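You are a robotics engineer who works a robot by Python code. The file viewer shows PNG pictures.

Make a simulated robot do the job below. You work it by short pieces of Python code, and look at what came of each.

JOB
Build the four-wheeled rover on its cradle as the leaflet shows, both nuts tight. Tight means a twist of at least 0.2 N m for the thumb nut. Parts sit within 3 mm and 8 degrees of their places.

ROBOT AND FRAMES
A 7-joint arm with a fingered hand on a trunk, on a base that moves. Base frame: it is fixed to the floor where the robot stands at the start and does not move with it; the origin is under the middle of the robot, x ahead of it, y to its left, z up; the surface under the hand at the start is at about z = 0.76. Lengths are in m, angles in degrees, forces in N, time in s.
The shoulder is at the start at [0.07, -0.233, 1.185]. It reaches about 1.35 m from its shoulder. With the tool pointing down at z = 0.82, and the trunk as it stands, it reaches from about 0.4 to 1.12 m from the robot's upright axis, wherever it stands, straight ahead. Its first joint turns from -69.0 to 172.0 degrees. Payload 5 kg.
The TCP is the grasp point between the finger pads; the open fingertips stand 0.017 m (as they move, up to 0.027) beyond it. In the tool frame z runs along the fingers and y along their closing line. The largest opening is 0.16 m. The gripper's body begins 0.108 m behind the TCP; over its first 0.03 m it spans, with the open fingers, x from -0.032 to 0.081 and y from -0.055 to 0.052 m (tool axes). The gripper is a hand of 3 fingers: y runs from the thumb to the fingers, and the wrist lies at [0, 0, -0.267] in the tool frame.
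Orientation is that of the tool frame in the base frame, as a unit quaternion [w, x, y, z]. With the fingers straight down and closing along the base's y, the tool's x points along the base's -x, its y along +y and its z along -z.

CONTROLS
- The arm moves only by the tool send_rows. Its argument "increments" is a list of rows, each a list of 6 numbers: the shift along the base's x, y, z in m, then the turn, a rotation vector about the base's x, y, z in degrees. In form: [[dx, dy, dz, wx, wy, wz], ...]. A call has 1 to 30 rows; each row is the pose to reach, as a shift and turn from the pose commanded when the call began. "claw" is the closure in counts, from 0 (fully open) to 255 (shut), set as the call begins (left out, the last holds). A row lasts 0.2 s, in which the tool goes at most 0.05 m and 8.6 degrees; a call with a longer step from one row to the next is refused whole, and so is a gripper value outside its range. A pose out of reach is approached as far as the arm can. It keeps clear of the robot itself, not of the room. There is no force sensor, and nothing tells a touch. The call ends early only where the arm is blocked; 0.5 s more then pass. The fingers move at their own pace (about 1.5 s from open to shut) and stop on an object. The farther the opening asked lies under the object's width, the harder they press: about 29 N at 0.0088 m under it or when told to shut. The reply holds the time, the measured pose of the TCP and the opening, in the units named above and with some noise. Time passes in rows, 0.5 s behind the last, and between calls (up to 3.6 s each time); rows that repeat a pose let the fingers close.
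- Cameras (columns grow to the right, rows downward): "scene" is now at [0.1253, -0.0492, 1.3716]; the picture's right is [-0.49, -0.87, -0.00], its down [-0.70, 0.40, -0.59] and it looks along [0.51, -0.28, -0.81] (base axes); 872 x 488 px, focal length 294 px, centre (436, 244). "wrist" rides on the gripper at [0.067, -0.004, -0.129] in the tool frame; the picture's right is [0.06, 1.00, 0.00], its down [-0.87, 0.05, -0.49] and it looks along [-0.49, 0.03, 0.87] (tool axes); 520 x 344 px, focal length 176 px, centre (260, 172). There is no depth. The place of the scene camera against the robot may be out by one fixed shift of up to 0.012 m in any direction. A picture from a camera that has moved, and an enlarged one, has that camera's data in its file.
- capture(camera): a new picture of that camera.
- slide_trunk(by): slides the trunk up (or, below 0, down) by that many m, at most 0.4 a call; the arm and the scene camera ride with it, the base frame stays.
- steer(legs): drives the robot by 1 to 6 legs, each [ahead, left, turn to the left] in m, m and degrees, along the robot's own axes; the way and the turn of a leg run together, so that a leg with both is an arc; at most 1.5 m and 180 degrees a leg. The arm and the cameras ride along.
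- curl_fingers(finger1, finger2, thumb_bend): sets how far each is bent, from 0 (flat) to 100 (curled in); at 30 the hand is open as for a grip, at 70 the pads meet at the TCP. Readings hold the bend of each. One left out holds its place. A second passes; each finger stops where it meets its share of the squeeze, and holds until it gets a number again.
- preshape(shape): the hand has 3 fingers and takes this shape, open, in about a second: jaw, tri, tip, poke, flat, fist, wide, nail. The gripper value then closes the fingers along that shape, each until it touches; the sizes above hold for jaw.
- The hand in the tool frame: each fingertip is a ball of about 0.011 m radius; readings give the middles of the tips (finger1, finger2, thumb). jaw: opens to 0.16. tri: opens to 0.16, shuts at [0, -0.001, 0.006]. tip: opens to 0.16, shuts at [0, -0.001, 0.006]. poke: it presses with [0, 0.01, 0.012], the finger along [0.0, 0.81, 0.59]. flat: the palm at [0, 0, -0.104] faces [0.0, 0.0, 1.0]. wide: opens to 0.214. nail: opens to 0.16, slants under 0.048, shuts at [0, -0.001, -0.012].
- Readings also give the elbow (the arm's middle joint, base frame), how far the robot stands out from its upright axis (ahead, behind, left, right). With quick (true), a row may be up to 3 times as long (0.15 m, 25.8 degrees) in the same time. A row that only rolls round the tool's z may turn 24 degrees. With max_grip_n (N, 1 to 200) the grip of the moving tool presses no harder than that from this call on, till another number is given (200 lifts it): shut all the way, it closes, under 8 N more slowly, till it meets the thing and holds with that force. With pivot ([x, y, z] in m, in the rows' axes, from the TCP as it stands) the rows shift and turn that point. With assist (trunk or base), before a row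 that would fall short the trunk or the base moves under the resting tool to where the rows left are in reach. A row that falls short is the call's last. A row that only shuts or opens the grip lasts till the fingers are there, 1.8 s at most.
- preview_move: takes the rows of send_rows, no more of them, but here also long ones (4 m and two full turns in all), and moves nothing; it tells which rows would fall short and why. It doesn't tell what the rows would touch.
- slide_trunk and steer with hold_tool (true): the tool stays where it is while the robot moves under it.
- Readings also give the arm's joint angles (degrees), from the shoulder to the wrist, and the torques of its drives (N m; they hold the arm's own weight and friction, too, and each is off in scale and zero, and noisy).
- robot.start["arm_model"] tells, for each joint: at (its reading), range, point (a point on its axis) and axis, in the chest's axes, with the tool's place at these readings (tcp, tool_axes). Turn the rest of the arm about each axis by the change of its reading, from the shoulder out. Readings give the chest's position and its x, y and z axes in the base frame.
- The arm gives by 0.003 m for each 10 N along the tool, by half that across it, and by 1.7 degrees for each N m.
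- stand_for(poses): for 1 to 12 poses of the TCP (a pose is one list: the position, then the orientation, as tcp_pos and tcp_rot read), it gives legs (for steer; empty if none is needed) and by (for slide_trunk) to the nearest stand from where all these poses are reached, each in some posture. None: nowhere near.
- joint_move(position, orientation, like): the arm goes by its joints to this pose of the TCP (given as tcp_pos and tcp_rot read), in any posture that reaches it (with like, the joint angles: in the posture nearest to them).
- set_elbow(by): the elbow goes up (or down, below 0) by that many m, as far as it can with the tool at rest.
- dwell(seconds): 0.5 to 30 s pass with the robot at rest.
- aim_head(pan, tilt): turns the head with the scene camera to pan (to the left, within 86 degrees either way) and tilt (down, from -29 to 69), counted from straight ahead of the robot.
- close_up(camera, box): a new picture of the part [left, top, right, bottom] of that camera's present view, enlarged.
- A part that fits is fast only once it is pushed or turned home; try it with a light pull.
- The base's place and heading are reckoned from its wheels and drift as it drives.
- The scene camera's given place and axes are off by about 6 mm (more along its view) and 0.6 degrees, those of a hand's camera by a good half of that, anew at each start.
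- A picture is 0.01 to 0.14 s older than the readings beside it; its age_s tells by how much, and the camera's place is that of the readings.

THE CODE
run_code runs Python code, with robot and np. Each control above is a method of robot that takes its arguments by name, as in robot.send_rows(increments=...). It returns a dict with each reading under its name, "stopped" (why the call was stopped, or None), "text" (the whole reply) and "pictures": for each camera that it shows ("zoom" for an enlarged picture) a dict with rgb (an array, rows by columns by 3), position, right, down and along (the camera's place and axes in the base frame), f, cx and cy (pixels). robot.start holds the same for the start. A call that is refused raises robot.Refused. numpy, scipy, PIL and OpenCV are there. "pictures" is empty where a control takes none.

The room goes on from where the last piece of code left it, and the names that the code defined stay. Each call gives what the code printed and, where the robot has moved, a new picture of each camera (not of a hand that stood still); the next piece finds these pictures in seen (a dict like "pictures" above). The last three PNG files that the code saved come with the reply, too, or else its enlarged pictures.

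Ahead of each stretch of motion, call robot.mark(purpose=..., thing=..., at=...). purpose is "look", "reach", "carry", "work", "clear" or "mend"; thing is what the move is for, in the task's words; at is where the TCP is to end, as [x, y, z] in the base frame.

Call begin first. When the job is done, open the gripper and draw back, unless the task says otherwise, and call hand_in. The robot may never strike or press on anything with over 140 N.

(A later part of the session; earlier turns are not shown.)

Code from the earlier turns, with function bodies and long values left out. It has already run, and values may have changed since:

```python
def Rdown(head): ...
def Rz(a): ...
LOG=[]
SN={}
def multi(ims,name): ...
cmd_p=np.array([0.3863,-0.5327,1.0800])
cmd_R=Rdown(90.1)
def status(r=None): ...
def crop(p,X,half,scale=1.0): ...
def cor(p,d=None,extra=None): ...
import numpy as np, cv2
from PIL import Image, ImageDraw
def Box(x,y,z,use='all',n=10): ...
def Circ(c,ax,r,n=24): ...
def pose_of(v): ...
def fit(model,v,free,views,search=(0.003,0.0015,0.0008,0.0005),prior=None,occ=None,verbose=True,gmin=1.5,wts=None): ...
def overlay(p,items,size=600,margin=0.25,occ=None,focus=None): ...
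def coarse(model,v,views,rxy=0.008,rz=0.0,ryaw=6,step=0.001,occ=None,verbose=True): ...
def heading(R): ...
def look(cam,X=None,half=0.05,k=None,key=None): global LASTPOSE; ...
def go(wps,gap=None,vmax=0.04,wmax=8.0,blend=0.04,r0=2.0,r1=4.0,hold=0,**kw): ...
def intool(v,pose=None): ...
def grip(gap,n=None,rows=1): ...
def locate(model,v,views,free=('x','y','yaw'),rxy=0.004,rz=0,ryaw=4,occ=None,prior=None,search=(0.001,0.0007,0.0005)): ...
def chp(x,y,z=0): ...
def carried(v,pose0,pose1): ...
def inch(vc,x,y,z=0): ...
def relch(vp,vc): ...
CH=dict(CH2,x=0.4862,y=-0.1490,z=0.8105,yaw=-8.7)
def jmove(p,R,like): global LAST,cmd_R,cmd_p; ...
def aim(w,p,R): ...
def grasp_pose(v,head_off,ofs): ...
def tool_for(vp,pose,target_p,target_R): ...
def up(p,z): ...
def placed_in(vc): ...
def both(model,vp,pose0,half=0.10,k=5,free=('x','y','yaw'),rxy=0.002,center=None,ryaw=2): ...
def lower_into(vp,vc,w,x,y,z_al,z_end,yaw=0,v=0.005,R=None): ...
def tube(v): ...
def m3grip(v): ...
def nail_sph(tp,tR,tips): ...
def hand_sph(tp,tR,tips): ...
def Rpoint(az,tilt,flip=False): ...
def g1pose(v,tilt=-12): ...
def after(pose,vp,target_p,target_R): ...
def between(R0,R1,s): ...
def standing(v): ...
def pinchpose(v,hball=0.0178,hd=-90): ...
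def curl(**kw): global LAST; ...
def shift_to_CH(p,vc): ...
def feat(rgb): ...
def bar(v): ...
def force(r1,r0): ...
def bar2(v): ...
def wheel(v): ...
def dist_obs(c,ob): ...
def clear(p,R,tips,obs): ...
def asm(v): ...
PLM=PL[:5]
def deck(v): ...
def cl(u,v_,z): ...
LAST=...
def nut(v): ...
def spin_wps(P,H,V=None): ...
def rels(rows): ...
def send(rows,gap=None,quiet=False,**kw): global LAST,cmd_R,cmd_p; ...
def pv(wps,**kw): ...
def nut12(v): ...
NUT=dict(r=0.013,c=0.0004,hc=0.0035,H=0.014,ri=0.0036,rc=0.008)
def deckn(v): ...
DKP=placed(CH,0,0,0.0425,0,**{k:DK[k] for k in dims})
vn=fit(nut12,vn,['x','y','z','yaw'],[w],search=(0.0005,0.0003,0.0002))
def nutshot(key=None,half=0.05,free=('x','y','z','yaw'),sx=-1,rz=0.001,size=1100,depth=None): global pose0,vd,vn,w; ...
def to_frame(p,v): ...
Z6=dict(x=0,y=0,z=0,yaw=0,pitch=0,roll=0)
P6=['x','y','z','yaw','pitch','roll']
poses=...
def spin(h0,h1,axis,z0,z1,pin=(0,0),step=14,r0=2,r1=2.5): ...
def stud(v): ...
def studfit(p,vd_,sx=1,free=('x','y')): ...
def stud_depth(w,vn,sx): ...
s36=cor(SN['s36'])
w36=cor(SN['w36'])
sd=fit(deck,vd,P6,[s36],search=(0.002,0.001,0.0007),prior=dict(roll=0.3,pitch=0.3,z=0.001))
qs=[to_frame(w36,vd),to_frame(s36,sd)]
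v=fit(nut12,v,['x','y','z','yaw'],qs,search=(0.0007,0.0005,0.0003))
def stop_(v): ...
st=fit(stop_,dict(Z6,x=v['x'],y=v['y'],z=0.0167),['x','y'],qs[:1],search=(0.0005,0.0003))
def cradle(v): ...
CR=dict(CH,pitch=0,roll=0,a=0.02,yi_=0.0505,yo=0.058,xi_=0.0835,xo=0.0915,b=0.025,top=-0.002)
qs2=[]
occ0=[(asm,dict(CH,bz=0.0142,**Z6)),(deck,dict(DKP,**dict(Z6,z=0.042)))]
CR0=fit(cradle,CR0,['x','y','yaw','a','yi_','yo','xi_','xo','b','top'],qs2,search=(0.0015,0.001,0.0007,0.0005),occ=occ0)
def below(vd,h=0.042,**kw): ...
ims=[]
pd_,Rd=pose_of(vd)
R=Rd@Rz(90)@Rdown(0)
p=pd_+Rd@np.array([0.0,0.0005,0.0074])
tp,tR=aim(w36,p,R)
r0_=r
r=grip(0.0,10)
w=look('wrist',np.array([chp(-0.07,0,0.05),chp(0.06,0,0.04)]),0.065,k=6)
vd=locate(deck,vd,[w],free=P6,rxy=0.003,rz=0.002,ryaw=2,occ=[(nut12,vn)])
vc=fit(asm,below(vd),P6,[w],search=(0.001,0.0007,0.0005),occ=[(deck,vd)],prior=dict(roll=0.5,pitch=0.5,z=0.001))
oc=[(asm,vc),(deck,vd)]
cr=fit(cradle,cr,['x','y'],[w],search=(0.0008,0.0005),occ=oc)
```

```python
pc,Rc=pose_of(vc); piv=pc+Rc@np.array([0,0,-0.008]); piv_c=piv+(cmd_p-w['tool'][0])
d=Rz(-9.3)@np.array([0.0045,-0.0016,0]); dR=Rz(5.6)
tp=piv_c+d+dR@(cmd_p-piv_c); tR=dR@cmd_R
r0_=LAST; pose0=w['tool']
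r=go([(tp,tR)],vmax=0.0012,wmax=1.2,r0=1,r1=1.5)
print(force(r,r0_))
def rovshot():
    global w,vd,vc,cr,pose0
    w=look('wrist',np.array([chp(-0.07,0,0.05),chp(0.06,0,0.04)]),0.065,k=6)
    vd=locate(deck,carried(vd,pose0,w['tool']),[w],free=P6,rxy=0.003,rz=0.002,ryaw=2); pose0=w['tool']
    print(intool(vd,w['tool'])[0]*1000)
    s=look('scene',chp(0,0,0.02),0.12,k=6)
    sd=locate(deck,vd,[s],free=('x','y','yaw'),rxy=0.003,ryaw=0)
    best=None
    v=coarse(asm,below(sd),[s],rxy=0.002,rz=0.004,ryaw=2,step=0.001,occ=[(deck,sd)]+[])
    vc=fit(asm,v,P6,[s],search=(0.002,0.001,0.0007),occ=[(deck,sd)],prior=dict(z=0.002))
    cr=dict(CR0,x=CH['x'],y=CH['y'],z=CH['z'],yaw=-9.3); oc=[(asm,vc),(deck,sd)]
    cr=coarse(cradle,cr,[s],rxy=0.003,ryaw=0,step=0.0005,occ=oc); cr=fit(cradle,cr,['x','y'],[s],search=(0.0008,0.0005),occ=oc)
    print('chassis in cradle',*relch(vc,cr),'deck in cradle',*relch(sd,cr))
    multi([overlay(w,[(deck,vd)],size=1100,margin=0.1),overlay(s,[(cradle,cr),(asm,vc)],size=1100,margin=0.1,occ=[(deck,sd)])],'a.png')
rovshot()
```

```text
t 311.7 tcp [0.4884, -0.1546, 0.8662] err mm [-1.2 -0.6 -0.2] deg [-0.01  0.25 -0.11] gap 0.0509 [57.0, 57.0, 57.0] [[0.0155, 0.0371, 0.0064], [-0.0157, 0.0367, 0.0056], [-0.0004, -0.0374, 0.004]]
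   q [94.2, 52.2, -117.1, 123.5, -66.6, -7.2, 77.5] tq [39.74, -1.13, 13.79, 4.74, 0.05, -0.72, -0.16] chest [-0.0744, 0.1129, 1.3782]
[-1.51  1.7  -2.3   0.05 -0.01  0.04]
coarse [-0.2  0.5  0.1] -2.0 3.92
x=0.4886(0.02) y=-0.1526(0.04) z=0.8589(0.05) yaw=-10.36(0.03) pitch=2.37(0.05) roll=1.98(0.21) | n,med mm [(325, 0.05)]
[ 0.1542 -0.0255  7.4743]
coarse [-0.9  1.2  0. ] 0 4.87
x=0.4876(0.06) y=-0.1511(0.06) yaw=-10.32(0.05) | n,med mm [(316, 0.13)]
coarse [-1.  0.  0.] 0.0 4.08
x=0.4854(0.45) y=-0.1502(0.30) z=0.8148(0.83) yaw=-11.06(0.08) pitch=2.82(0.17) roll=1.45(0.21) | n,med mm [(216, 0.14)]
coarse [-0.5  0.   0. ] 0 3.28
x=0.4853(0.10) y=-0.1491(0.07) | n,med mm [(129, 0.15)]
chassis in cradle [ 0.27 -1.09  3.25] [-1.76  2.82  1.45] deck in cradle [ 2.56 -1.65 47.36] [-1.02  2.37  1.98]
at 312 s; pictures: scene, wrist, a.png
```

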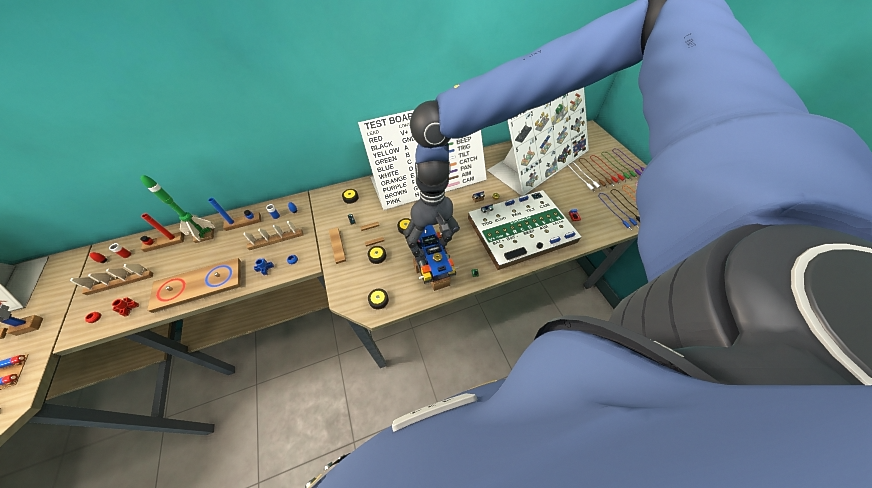

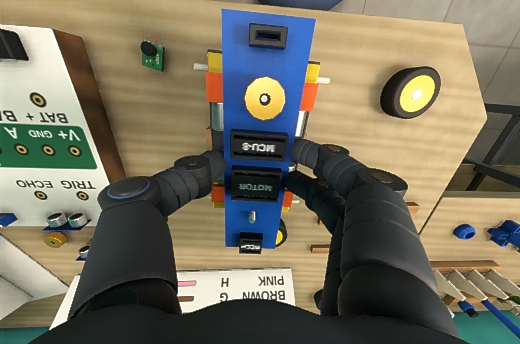

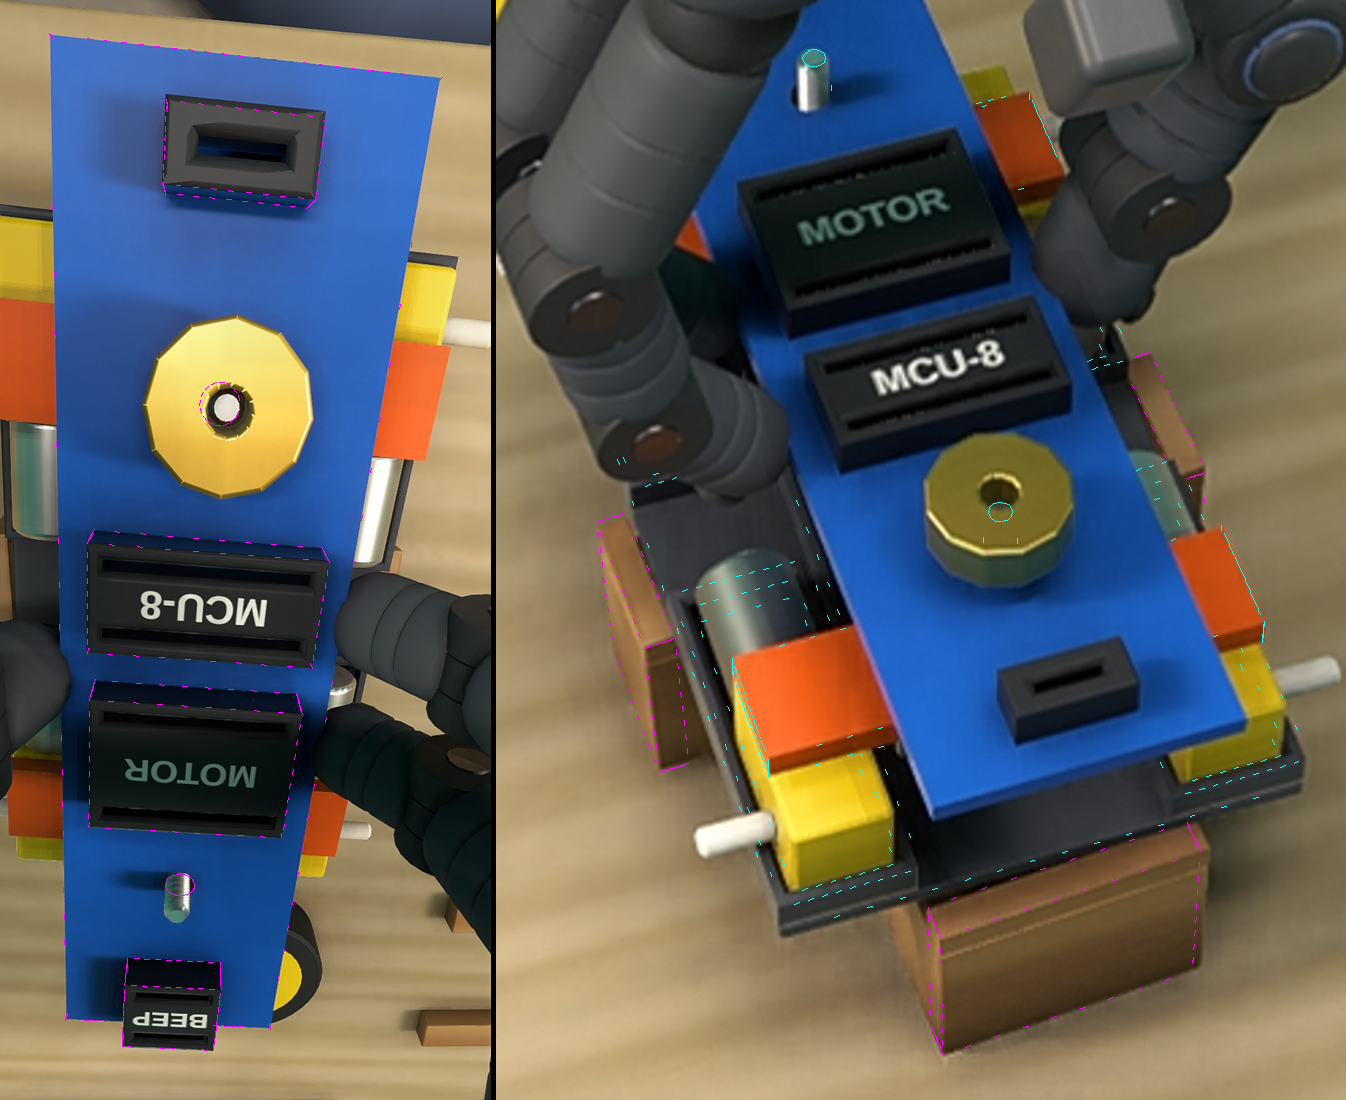

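```python
d=Rz(-9.3)@np.array([0.0008,0.0004,-0.0005]); dR=Rz(2.3)
r1_=LAST
r=go([(cmd_p+d,dR@cmd_R)],vmax=0.0012,wmax=1.0,r0=1,r1=1)
print(force(r,r0_))
rovshot()
```

```text
t 312.8 tcp [0.4888, -0.1528, 0.8649] err mm [-1.7  0.9 -1. ] deg [ 0.04  0.19 -0.11] gap 0.0511 [56.0, 57.0, 57.0] [[0.0155, 0.0371, 0.0064], [-0.0157, 0.0367, 0.0056], [-0.0004, -0.0374, 0.004]]
   q [94.1, 52.1, -117.2, 123.4, -66.5, -7.2, 75.0] tq [41.96, -0.07, 13.92, 2.85, -0.37, -1.28, -0.28] chest [-0.0742, 0.1131, 1.3782]
[-3.93  4.09 -3.21 -0.07 -0.19 -0.06]
coarse [ 0.5 -0.2  1.5] 0.0 4.28
x=0.4881(0.02) y=-0.1508(0.03) z=0.8574(0.05) yaw=-8.32(0.02) pitch=0.50(0.05) roll=2.21(0.19) | n,med mm [(336, 0.04)]
[0.4009 0.1592 7.6014]
coarse [-0.9  0.5  0. ] 0 4.87
x=0.4872(0.05) y=-0.1505(0.06) yaw=-8.47(0.05) | n,med mm [(319, 0.12)]
coarse [-1. -1. -3.] 0.0 4.06
x=0.4857(0.47) y=-0.1503(0.31) z=0.8123(0.89) yaw=-8.79(0.08) pitch=1.24(0.21) roll=0.37(0.19) | n,med mm [(219, 0.21)]
coarse [-0.5  0.   0. ] 0 3.5
x=0.4853(0.09) y=-0.1491(0.07) | n,med mm [(131, 0.15)]
chassis in cradle [ 0.63 -1.14  0.78] [0.51 1.24 0.37] deck in cradle [ 2.07 -1.07 45.91] [0.83 0.5  2.21]
at 313 s; pictures: scene, wrist, a.png
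```

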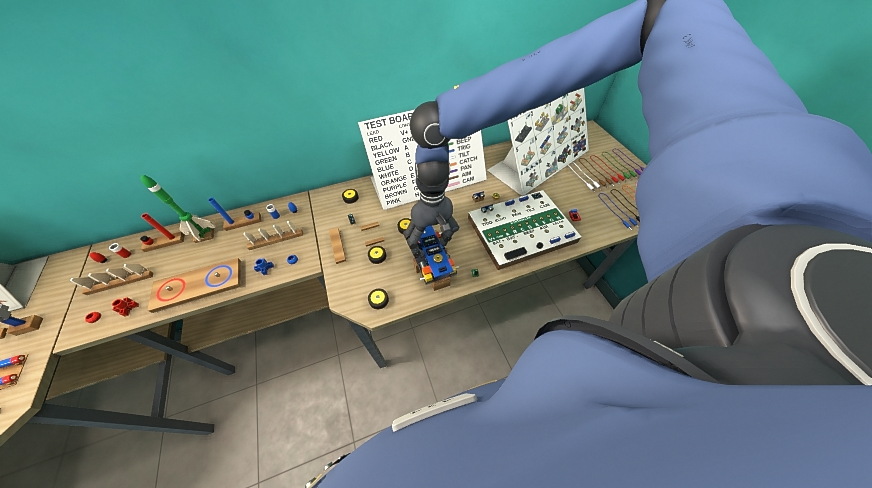

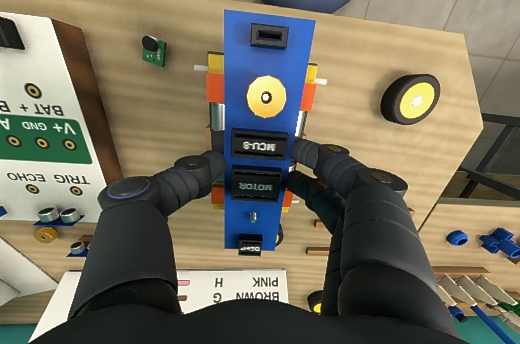

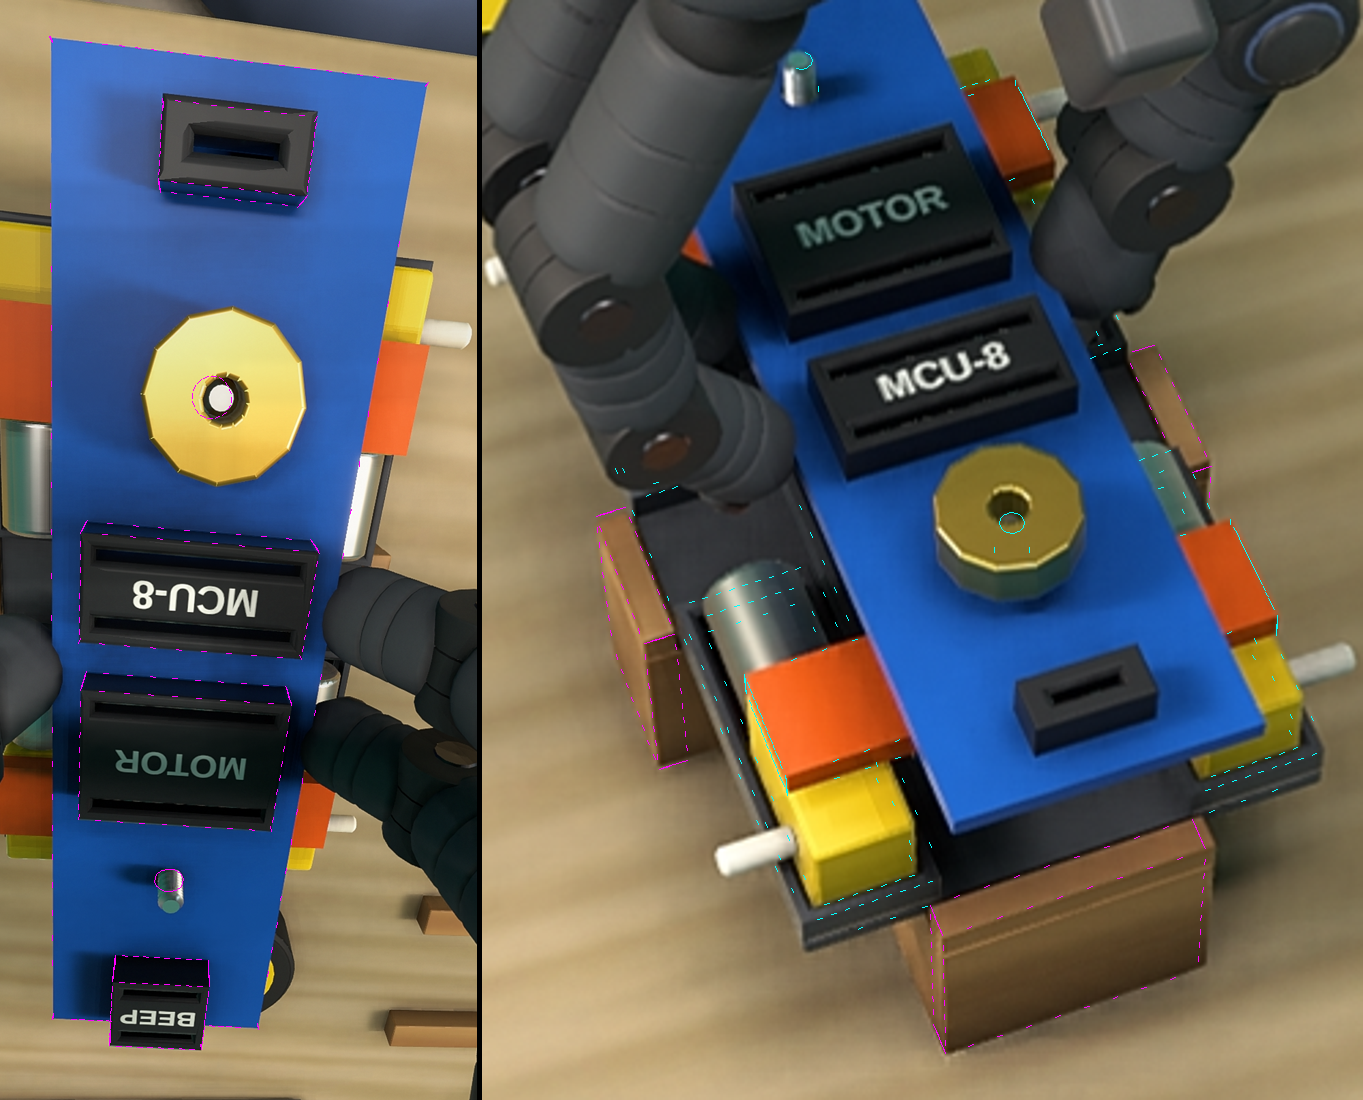

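```python
tR=Rdown(-9.3+90); tp=np.array([0.4862,-0.1499,0.8532])-tR@np.array([0.0001,-0.0002,0.0075]); print(tp-cmd_p)
r=go([(tp,tR)],vmax=0.002,wmax=1.3,r0=1,r1=1)
print(force(r,r0_))
r=grip(0.07)
print(force(r,r0_))
rovshot()
```

```text
[-0.0041  0.004  -0.0052]
t 314.1 tcp [0.4859, -0.149, 0.8614] err mm [-0.4  0.7  0.7] deg [-0.   -0.    0.01] gap 0.051 [57.0, 57.0, 57.0] [[0.0155, 0.0371, 0.0064], [-0.0157, 0.0367, 0.0056], [-0.0004, -0.0374, 0.004]]
   q [93.8, 50.0, -117.6, 125.2, -68.4, -12.2, 81.6] tq [38.07, -2.14, 12.1, 6.06, 0.52, -0.13, -0.04] chest [-0.0738, 0.1129, 1.3783]
[ 0.52 -0.39  0.87  0.06  0.07  0.15]
t 315.4 tcp [0.4859, -0.1486, 0.8611] err mm [-0.4  1.1  0.4] deg [-0.  -0.  -0.1] gap 0.0701 [52.0, 52.0, 52.0] [[0.0155, 0.0461, 0.0071], [-0.0155, 0.0469, 0.0065], [-0.0002, -0.047, 0.0062]]
   q [93.8, 50.0, -117.6, 125.2, -68.3, -12.2, 81.7] tq [39.49, -0.42, 12.47, 5.96, 0.14, -0.28, -0.11] chest [-0.074, 0.113, 1.3782]
[ 0.43  1.15 -1.54 -0.06  0.1   0.09]
coarse [-0.9 -0.9  0.1] 2.0 4.01
x=0.4855(0.04) y=-0.1487(0.06) z=0.8530(0.11) yaw=-9.06(0.03) pitch=-2.38(0.11) roll=-0.28(0.33) | n,med mm [(237, 0.11)]
[ 0.92   -0.8746  7.5839]
coarse [ 1.9 -0.2  0. ] 0 4.58
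x=0.4880(0.07) y=-0.1492(0.06) yaw=-8.71(0.06) | n,med mm [(285, 0.2)]
coarse [-1. -1.  0.] 0.0 3.94
x=0.4878(0.50) y=-0.1506(0.30) z=0.8120(0.91) yaw=-8.74(0.08) pitch=-2.56(0.25) roll=-1.35(0.31) | n,med mm [(209, 0.24)]
coarse [-0.5  0.   0. ] 0 3.52
x=0.4853(0.09) y=-0.1491(0.07) | n,med mm [(134, 0.14)]
chassis in cradle [ 2.72 -1.08  0.55] [ 0.56 -2.56 -1.35] deck in cradle [ 2.72  0.33 41.5 ] [ 0.59 -2.38 -0.28]
at 315 s; pictures: scene, wrist, a.png
```

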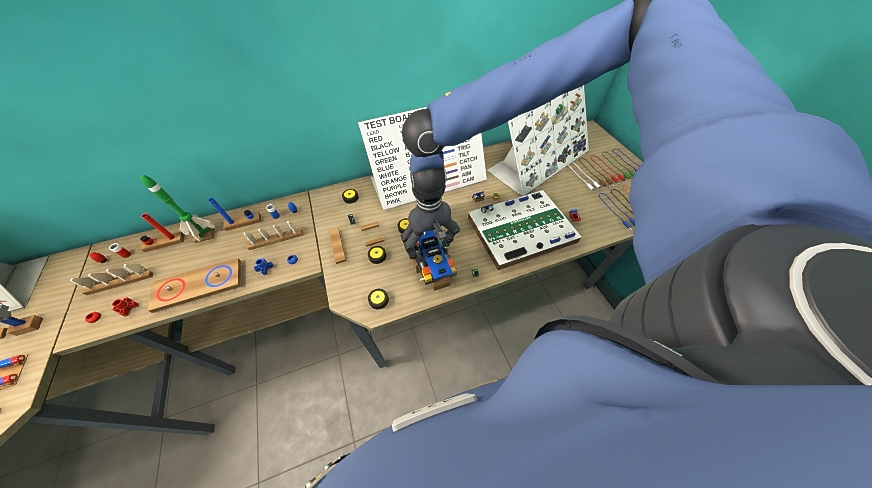

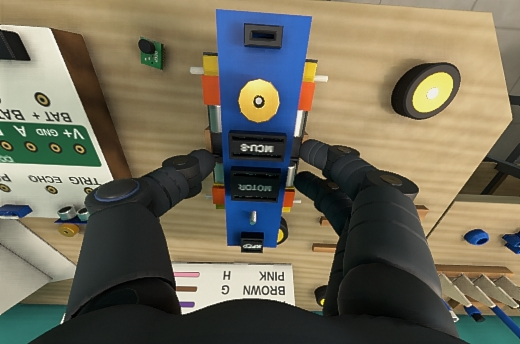

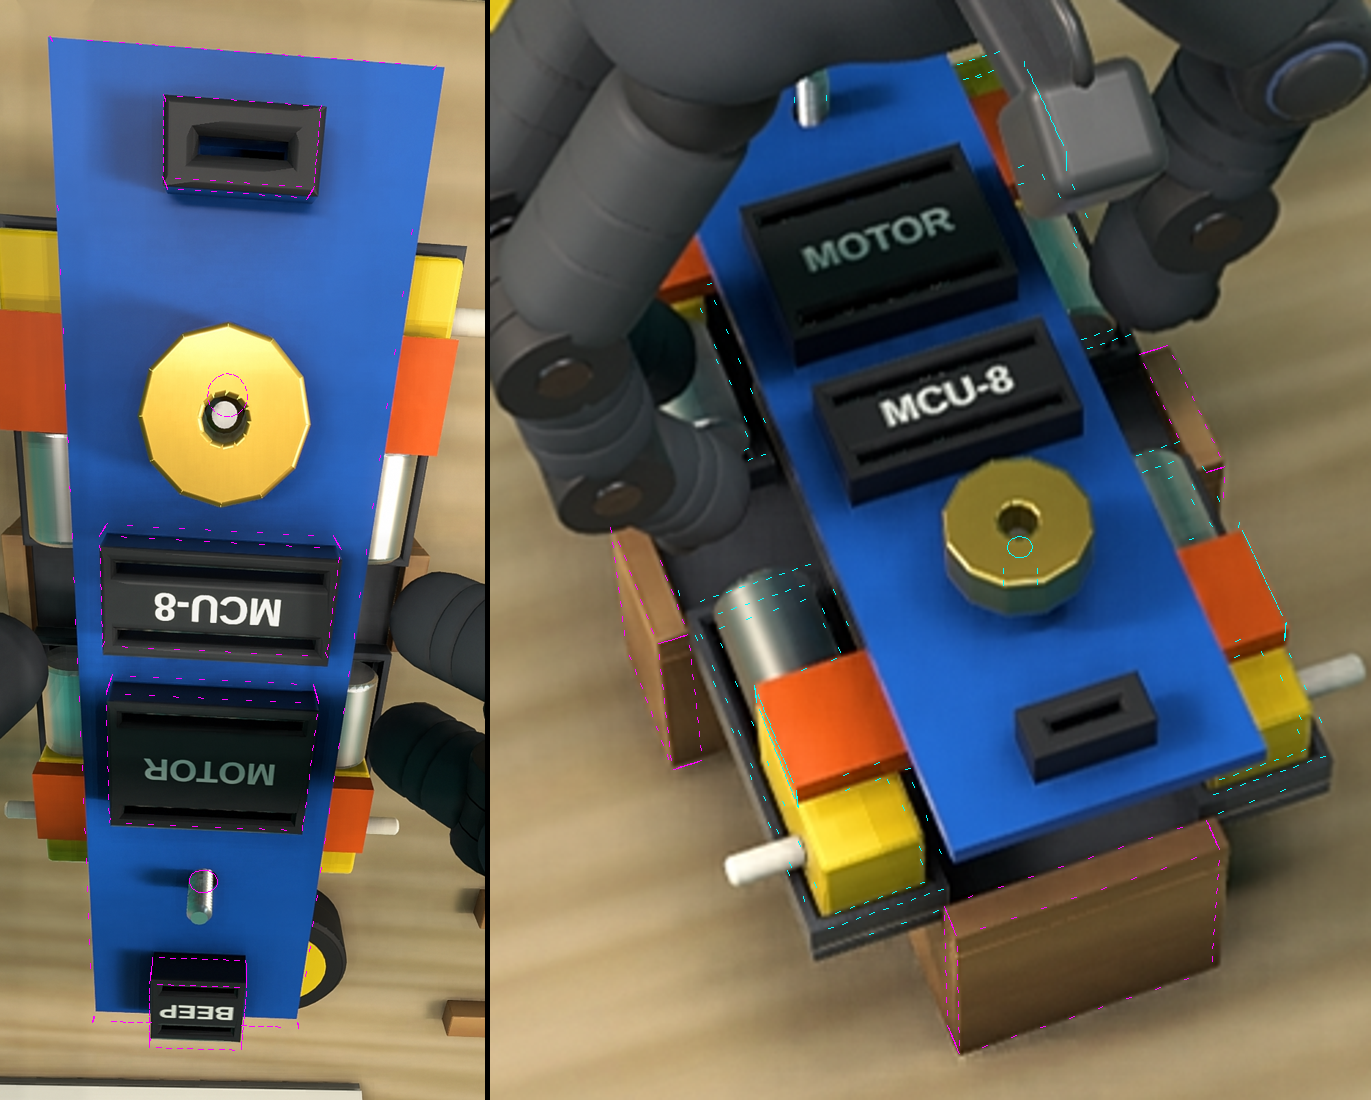

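```python
def rovcheck(w=None,s=None,name='a.png'):
    ims=[]; out={}
    if w is not None:
        vd=locate(deck,DKP,[w],free=('x','y','z','yaw'),rxy=0.003,rz=0.003,ryaw=0); vd=fit(deck,vd,P6,[w],search=(0.001,0.0007,0.0005))
        vc=fit(asm,below(vd),P6,[w],search=(0.001,0.0007,0.0005),occ=[(deck,vd)]+[(m,dict(v,x=v['x']+vd['x']-DKP['x'],y=v['y']+vd['y']-DKP['y'])) for m,v in PLM])
        print('wrist: deck in chassis',*relch(vd,vc)); ims.append(overlay(w,[(deck,vd),(asm,vc)],size=1100,margin=0.1)); out.update(vd=vd,vc=vc)
    if s is not None:
        sd=locate(deck,DKP,[s],free=('x','y','yaw'),rxy=0.003,ryaw=0)
        v=coarse(asm,below(sd),[s],rxy=0.002,rz=0.0,ryaw=0,step=0.0007,occ=[(deck,sd)]+PLM)
        sc=fit(asm,v,['x','y','yaw','pitch','roll'],[s],search=(0.001,0.0007),occ=[(deck,sd)]+PLM)
        cr=dict(CR0,x=CH['x'],y=CH['y'],z=CH['z'],yaw=-9.3); oc=[(asm,sc),(deck,sd)]
        cr=coarse(cradle,cr,[s],rxy=0.003,ryaw=0,step=0.0005,occ=oc); cr=fit(cradle,cr,['x','y'],[s],search=(0.0008,0.0005),occ=oc)
        print('scene: chassis in cradle',*relch(sc,cr),'deck in cradle',*relch(sd,cr)); ims.append(overlay(s,[(cradle,cr),(asm,sc),(deck,sd)],size=1100,margin=0.1,occ=PLM)); out.update(sd=sd,sc=sc)
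    multi(ims,name); return out
s=look('scene',chp(0,0,0.02),0.12,k=6)
o=rovcheck(w,s); vd=o['vd']; vc=o['vc']
```

```text
coarse [ 0.5  0.5 -0.2] 0 5.08
x=0.4865(0.02) y=-0.1487(0.02) z=0.8535(0.05) yaw=-9.19(0.02) | n,med mm [(336, 0.04)]
x=0.4865(0.02) y=-0.1487(0.03) z=0.8535(0.05) yaw=-9.19(0.02) pitch=-0.02(0.05) roll=0.03(0.19) | n,med mm [(336, 0.04)]
x=0.4865(0.06) y=-0.1495(0.07) z=0.8109(0.13) yaw=-9.41(0.05) pitch=-0.44(0.12) roll=-0.41(0.11) | n,med mm [(147, 0.12)]
wrist: deck in chassis [ 0.25  0.55 42.54] [0.23 0.42 0.43]
coarse [-0.2  0.5  0. ] 0 4.91
x=0.4857(0.06) y=-0.1484(0.06) yaw=-9.25(0.06) | n,med mm [(328, 0.13)]
coarse [-0.6 -1.3  0. ] 0 4.01
x=0.4852(0.16) y=-0.1500(0.10) yaw=-9.41(0.08) pitch=0.05(0.21) roll=-0.36(0.21) | n,med mm [(212, 0.23)]
coarse [-0.5  0.   0. ] 0 3.53
x=0.4853(0.09) y=-0.1491(0.07) | n,med mm [(131, 0.13)]
scene: chassis in cradle [ 0.09 -0.9   0.5 ] [-0.11  0.05 -0.36] deck in cradle [ 0.31  0.68 42.5 ] [0.05 0.   0.  ]
at 315 s; pictures: a.png
```

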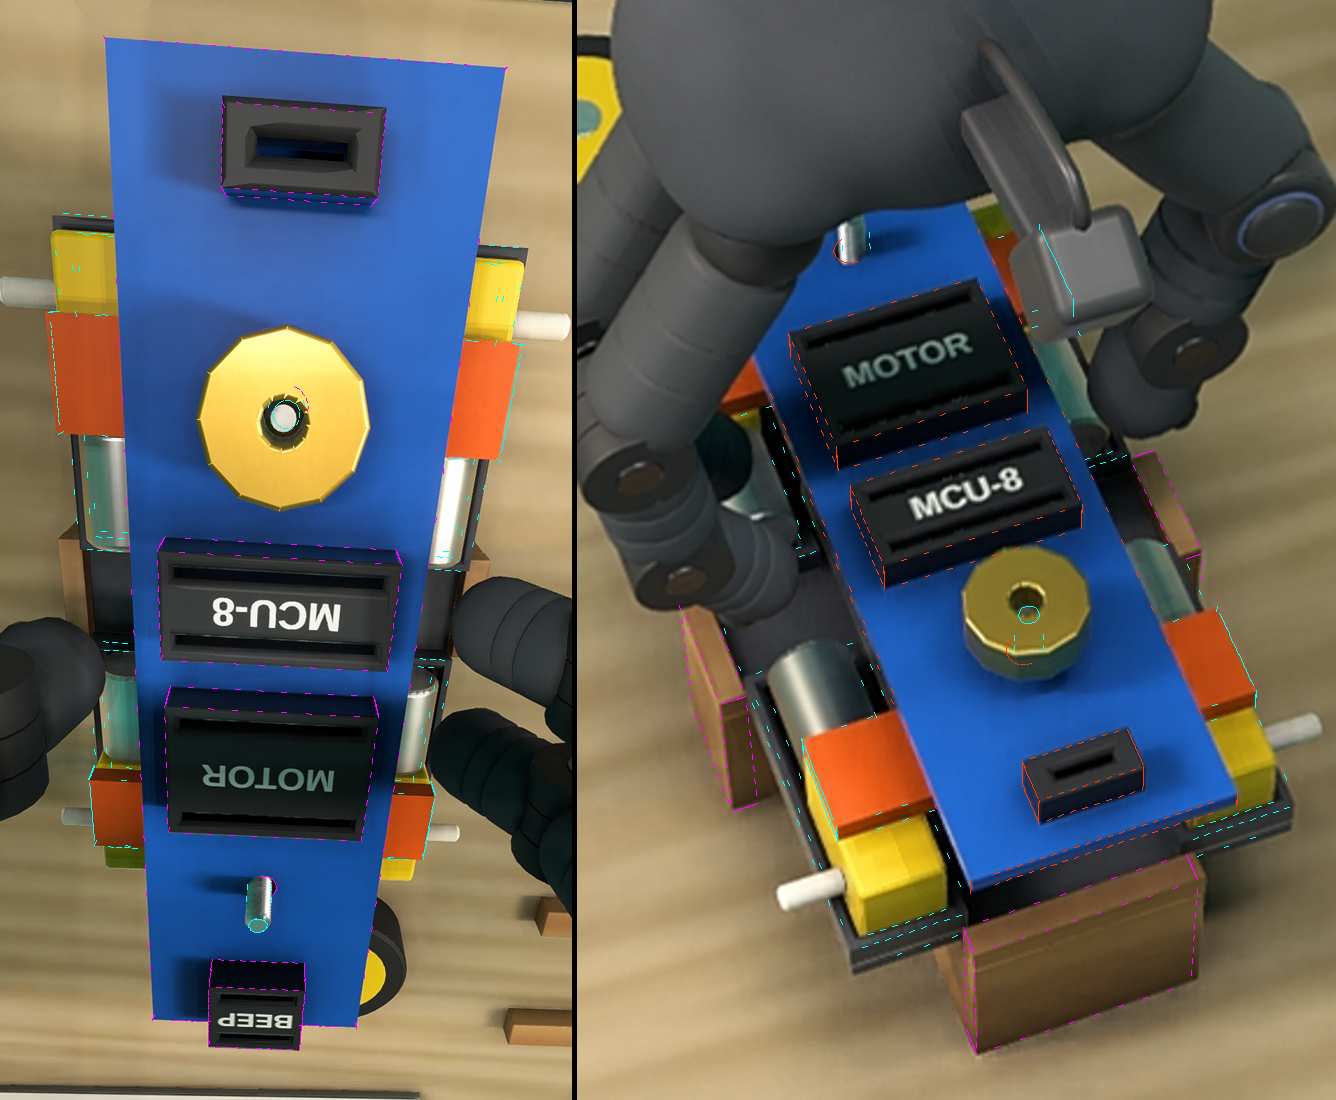

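```python
robot.mark(purpose='reach',thing='first thumb nut',at=[float(x) for x in chp(-0.054,0,0.06)])
r=go([(up(cmd_p,0.915),cmd_R)],vmax=0.025,r0=1.5,r1=2,quiet=True)
LAST=robot.preshape(shape='nail'); LOG.append(LAST); status()
tR=Rdown(320); tp=np.array([0.4328,-0.1412,0.890])-tR@np.array([-0.0003,0.0015,0])
wps=spin_wps([cmd_p,up(tp,0.915),tp],[heading(cmd_R),290,320])
r=go(wps,gap=0.036,vmax=0.03,wmax=20,blend=0.005,r0=2,r1=3,quick=True)
vn=dict(NUT,x=0.4328,y=-0.1412,z=0.8625,yaw=-9.3,pitch=0,roll=0)
def nutshot(key=None,sx=-1,size=1100,rz=0.003,name='a.png'):
    global w,vn,vd
    w=look('wrist',np.array([chp(-0.06,0,0.05),chp(0.06,0,0.05)]),0.05,k=6,key=key)
    vd=coarse(deck,DKP,[w],rxy=0.0035,rz=0.0035,ryaw=0,step=0.0007,occ=[(nut12,vn)],verbose=False)
    vd=fit(deck,vd,P6,[w],search=(0.001,0.0007,0.0005),occ=[(nut12,vn)],prior=dict(roll=0.5,pitch=0.5))
    p=inch(vd,sx*0.054,0,NZ[sx]); v=dict(vn,x=p[0],y=p[1],z=p[2],pitch=0,roll=0)
    v=coarse(nut12,v,[w],rxy=0.0015,rz=rz,ryaw=14,step=0.0005,verbose=False)
    vn=fit(nut12,v,['x','y','z','yaw'],[w],search=(0.0005,0.0003,0.0002))
    print('nut in tool',(intool(vn,w['tool'])[0]*1000).round(2),'in deck',*relch(vn,vd),'tcp in deck',(pose_of(vd)[1].T@(w['tool'][0]-pose_of(vd)[0])*1000).round(2))
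    multi([overlay(w,[(nut12,vn),(deck,vd)],size=size,margin=0.05),stud_depth(w,vn,sx)],name)
NZ={-1:0.009,1:0.012}
nutshot()
```

```text
t 317.6 tcp [0.4871, -0.1488, 0.9157] err mm [0.8 0.9 0.7] deg [-0.  -0.  -0.1] gap 0.159 [31.0, 31.0, 32.0] [[0.0162, 0.0895, 0.0066], [-0.0148, 0.0891, 0.0064], [-0.0004, -0.0894, 0.0062]]
   q [100.1, 50.9, -116.8, 128.5, -71.5, -6.8, 84.4] tq [38.52, -3.66, 12.8, 4.4, 0.14, -0.33, -0.18] chest [-0.0737, 0.1133, 1.3687]
t 321.1 tcp [0.4331, -0.1404, 0.8897] err mm [ 1.3 -0.4 -0.3] deg [0.31 0.15 0.16] gap 0.0371 [66.0, 66.0, 51.0] [[0.0152, 0.0279, -0.0123], [-0.0147, 0.028, -0.0124], [0.0, -0.0303, -0.0125]]
   q [101.8, 49.4, -124.6, 133.9, -65.7, -11.8, -150.5] tq [36.66, -4.01, 11.3, 6.12, 0.22, -0.34, -0.1] chest [-0.073, 0.1149, 1.3702]
x=0.4855(0.03) y=-0.1495(0.03) z=0.8546(0.08) yaw=-9.19(0.02) pitch=0.13(0.05) roll=-0.08(0.16) | n,med mm [(335, 0.05)]
x=0.4318(0.13) y=-0.1423(0.15) z=0.8608(0.40) yaw=-8.27(1.03) | n,med mm [(71, 0.05)]
nut in tool [-2.21  1.89 29.34] in deck [-54.2   -1.49   6.07] [ 0.92 -0.13  0.08] tcp in deck [-54.67   1.23  35.42]
at 321 s; pictures: scene, wrist, a.png
```

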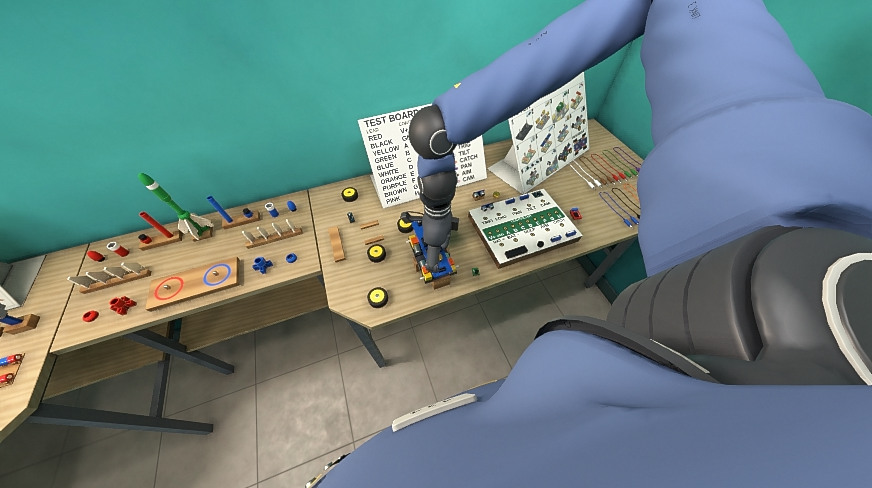

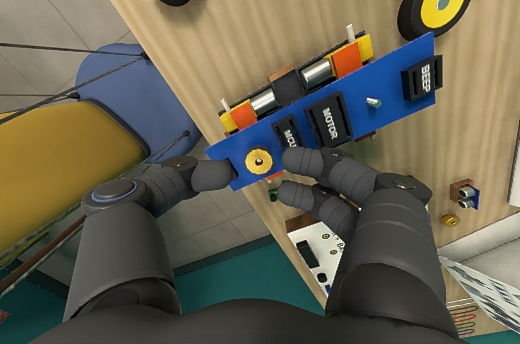

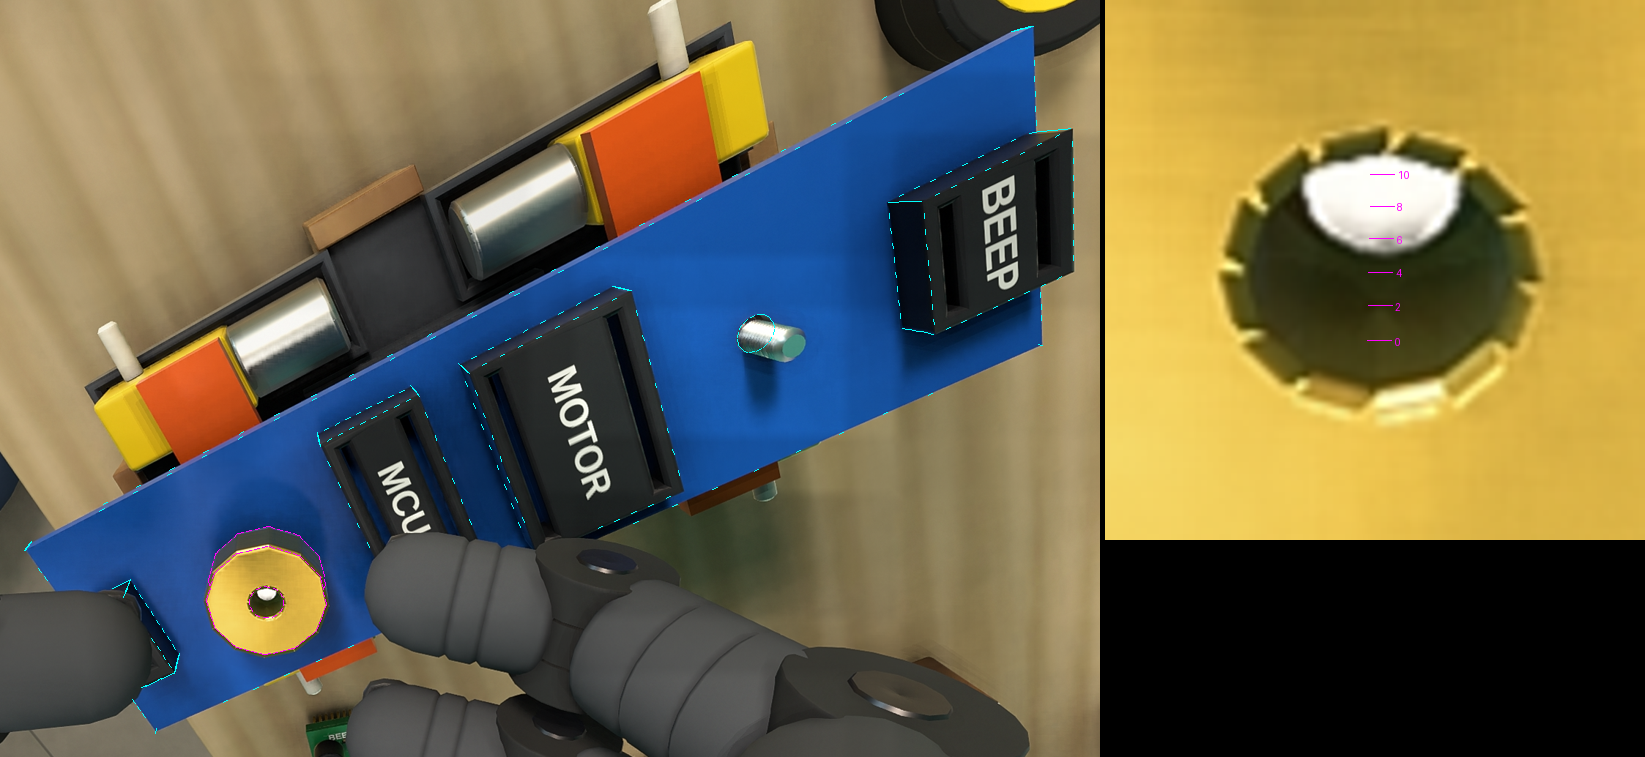

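```python
NZ[-1]=0.008
PIN=np.array([-0.0004,0.0012]); NAXc=(cmd_p+cmd_R@np.array([-0.00136,0.00185,0]))[:2]; Z0=cmd_p[2]-0.03542   # cmd height of the deck's underside
print(NAXc,Z0)
tR=Rdown(320); tp=np.r_[NAXc,Z0+0.0157]-tR@np.r_[PIN,0]
r0_=LAST
r=go([(tp,tR)],gap=0.028,vmax=0.008,r0=1,r1=2); print(force(r,r0_)); r0_=r
r=grip(0.009,7); print(force(r,r0_))
nutshot(rz=0.001)
c=crop(w,pose_of(vn)[0]+[0,0,0.014],(190,150),3); Image.fromarray(c['rgb']).save('b.png')
```

```text
[ 0.4324 -0.1422] 0.85458
t 322.0 tcp [0.4338, -0.1412, 0.8699] err mm [ 2.1 -0.  -0.4] deg [0.31 0.15 0.05] gap 0.0295 [68.0, 68.0, 54.0] [[0.0149, 0.0245, -0.0116], [-0.0146, 0.0253, -0.0116], [-0.0001, -0.0264, -0.0132]]
   q [99.8, 49.4, -125.0, 132.8, -64.8, -13.4, -151.6] tq [37.44, -2.54, 11.14, 6.36, 0.16, -0.38, -0.15] chest [-0.0727, 0.1151, 1.3702]
[ 0.22  0.6  -0.83 -0.14  0.08 -0.04]
t 323.2 tcp [0.4341, -0.141, 0.8703] err mm [2.4 0.2 0. ] deg [ 0.36  0.04 -0.2 ] gap 0.0147 [72.0, 72.0, 56.0] [[0.0154, 0.0162, -0.0103], [-0.0145, 0.0179, -0.012], [0.0, -0.02, -0.0141]]
   q [99.8, 49.4, -125.0, 132.8, -64.8, -13.5, -151.5] tq [37.23, -3.98, 10.32, 6.8, 0.03, -0.09, -0.13] chest [-0.0727, 0.1152, 1.3702]
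[ 0.98 -0.17  0.5   0.11 -0.04  0.01]
x=0.4854(0.04) y=-0.1501(0.05) z=0.8529(0.13) yaw=-9.05(0.02) pitch=0.15(0.07) roll=-0.00(0.16) | n,med mm [(276, 0.06)]
x=0.4331(0.23) y=-0.1417(0.25) z=0.8624(0.60) yaw=-6.34(1.76) | n,med mm [(36, 0.07)]
nut in tool [0.61 0.7  7.25] in deck [-53.04   0.     9.37] [ 2.71 -0.15 -0.  ] tcp in deck [-53.96  -0.19  16.61]
at 323 s; pictures: scene, wrist, a.png, b.png
```

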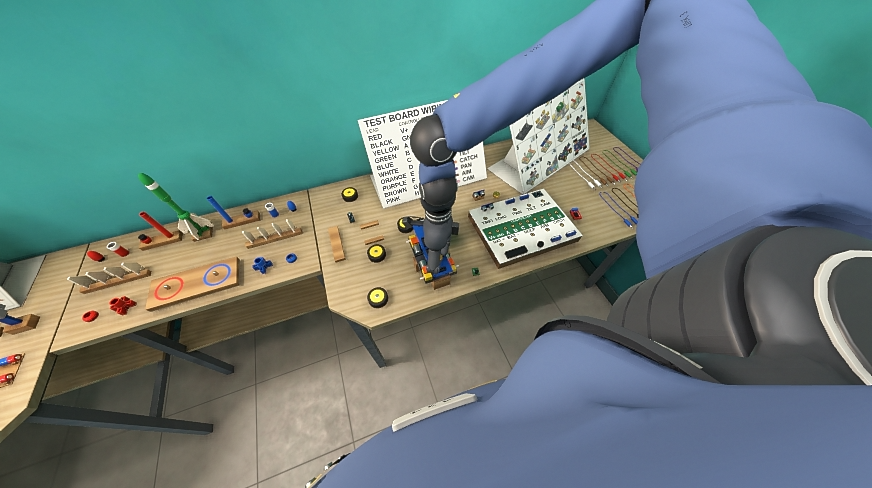

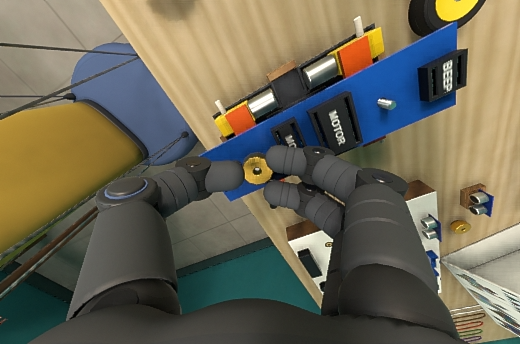

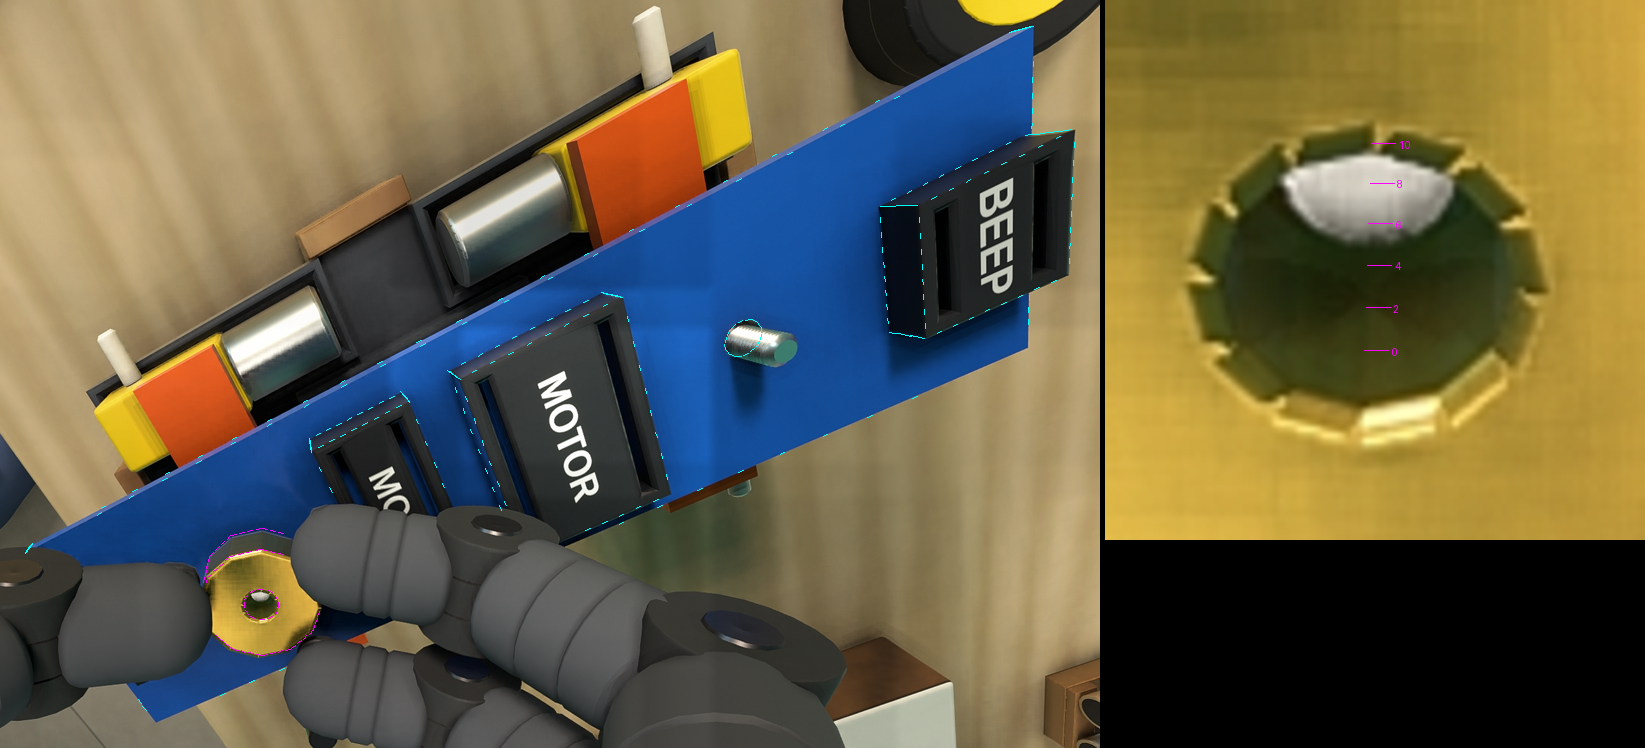

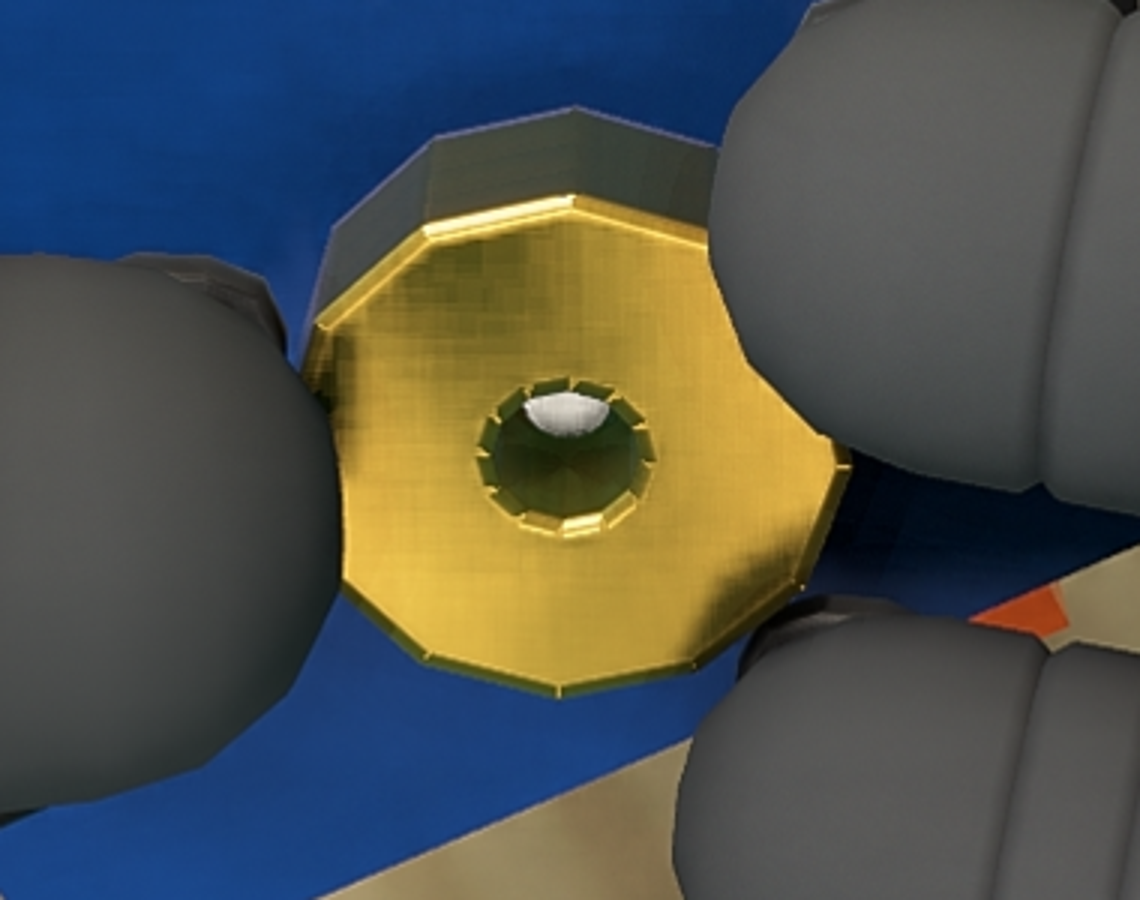

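```python
robot.mark(purpose='work',thing='first thumb nut',at=[float(x) for x in cmd_p])
zc=cmd_p[2]; r1_=LAST
r=send(spin(320,4,NAXc,zc,zc-0.0015,PIN,step=14),quick=True)
print(force(r,r1_)); r2_=r
nutshot(rz=0.001)
c=crop(w,pose_of(vn)[0]+[0,0,0.014],(190,150),3); Image.fromarray(c['rgb']).save('b.png')
```

```text
t 328.5 tcp [0.4321, -0.141, 0.87] err mm [0.9 0.9 1.2] deg [-0.01  0.32 -0.03] gap 0.0147 [72.0, 72.0, 57.0] [[0.0147, 0.0161, -0.012], [-0.0144, 0.0183, -0.0121], [0.0, -0.02, -0.0141]]
   q [93.5, 51.6, -116.2, 132.7, -71.1, -14.0, 164.4] tq [33.91, -0.85, 10.1, 7.94, -0.36, 0.58, -0.14] chest [-0.0736, 0.1134, 1.3685]
[ 2.64  1.17 -0.16 -0.21  0.    0.01]
x=0.4840(0.07) y=-0.1504(0.08) z=0.8531(0.26) yaw=-9.49(0.06) pitch=0.01(0.14) roll=-0.19(0.40) | n,med mm [(113, 0.07)]
x=0.4309(0.08) y=-0.1417(0.29) z=0.8620(0.54) yaw=-12.50(1.49) | n,med mm [(45, 0.08)]
nut in tool [-0.89  0.72  7.03] in deck [-53.83  -0.22   8.84] [-3.01 -0.    0.19] tcp in deck [-54.7    0.47  15.87]
at 328 s; pictures: scene, wrist, a.png, b.png
```

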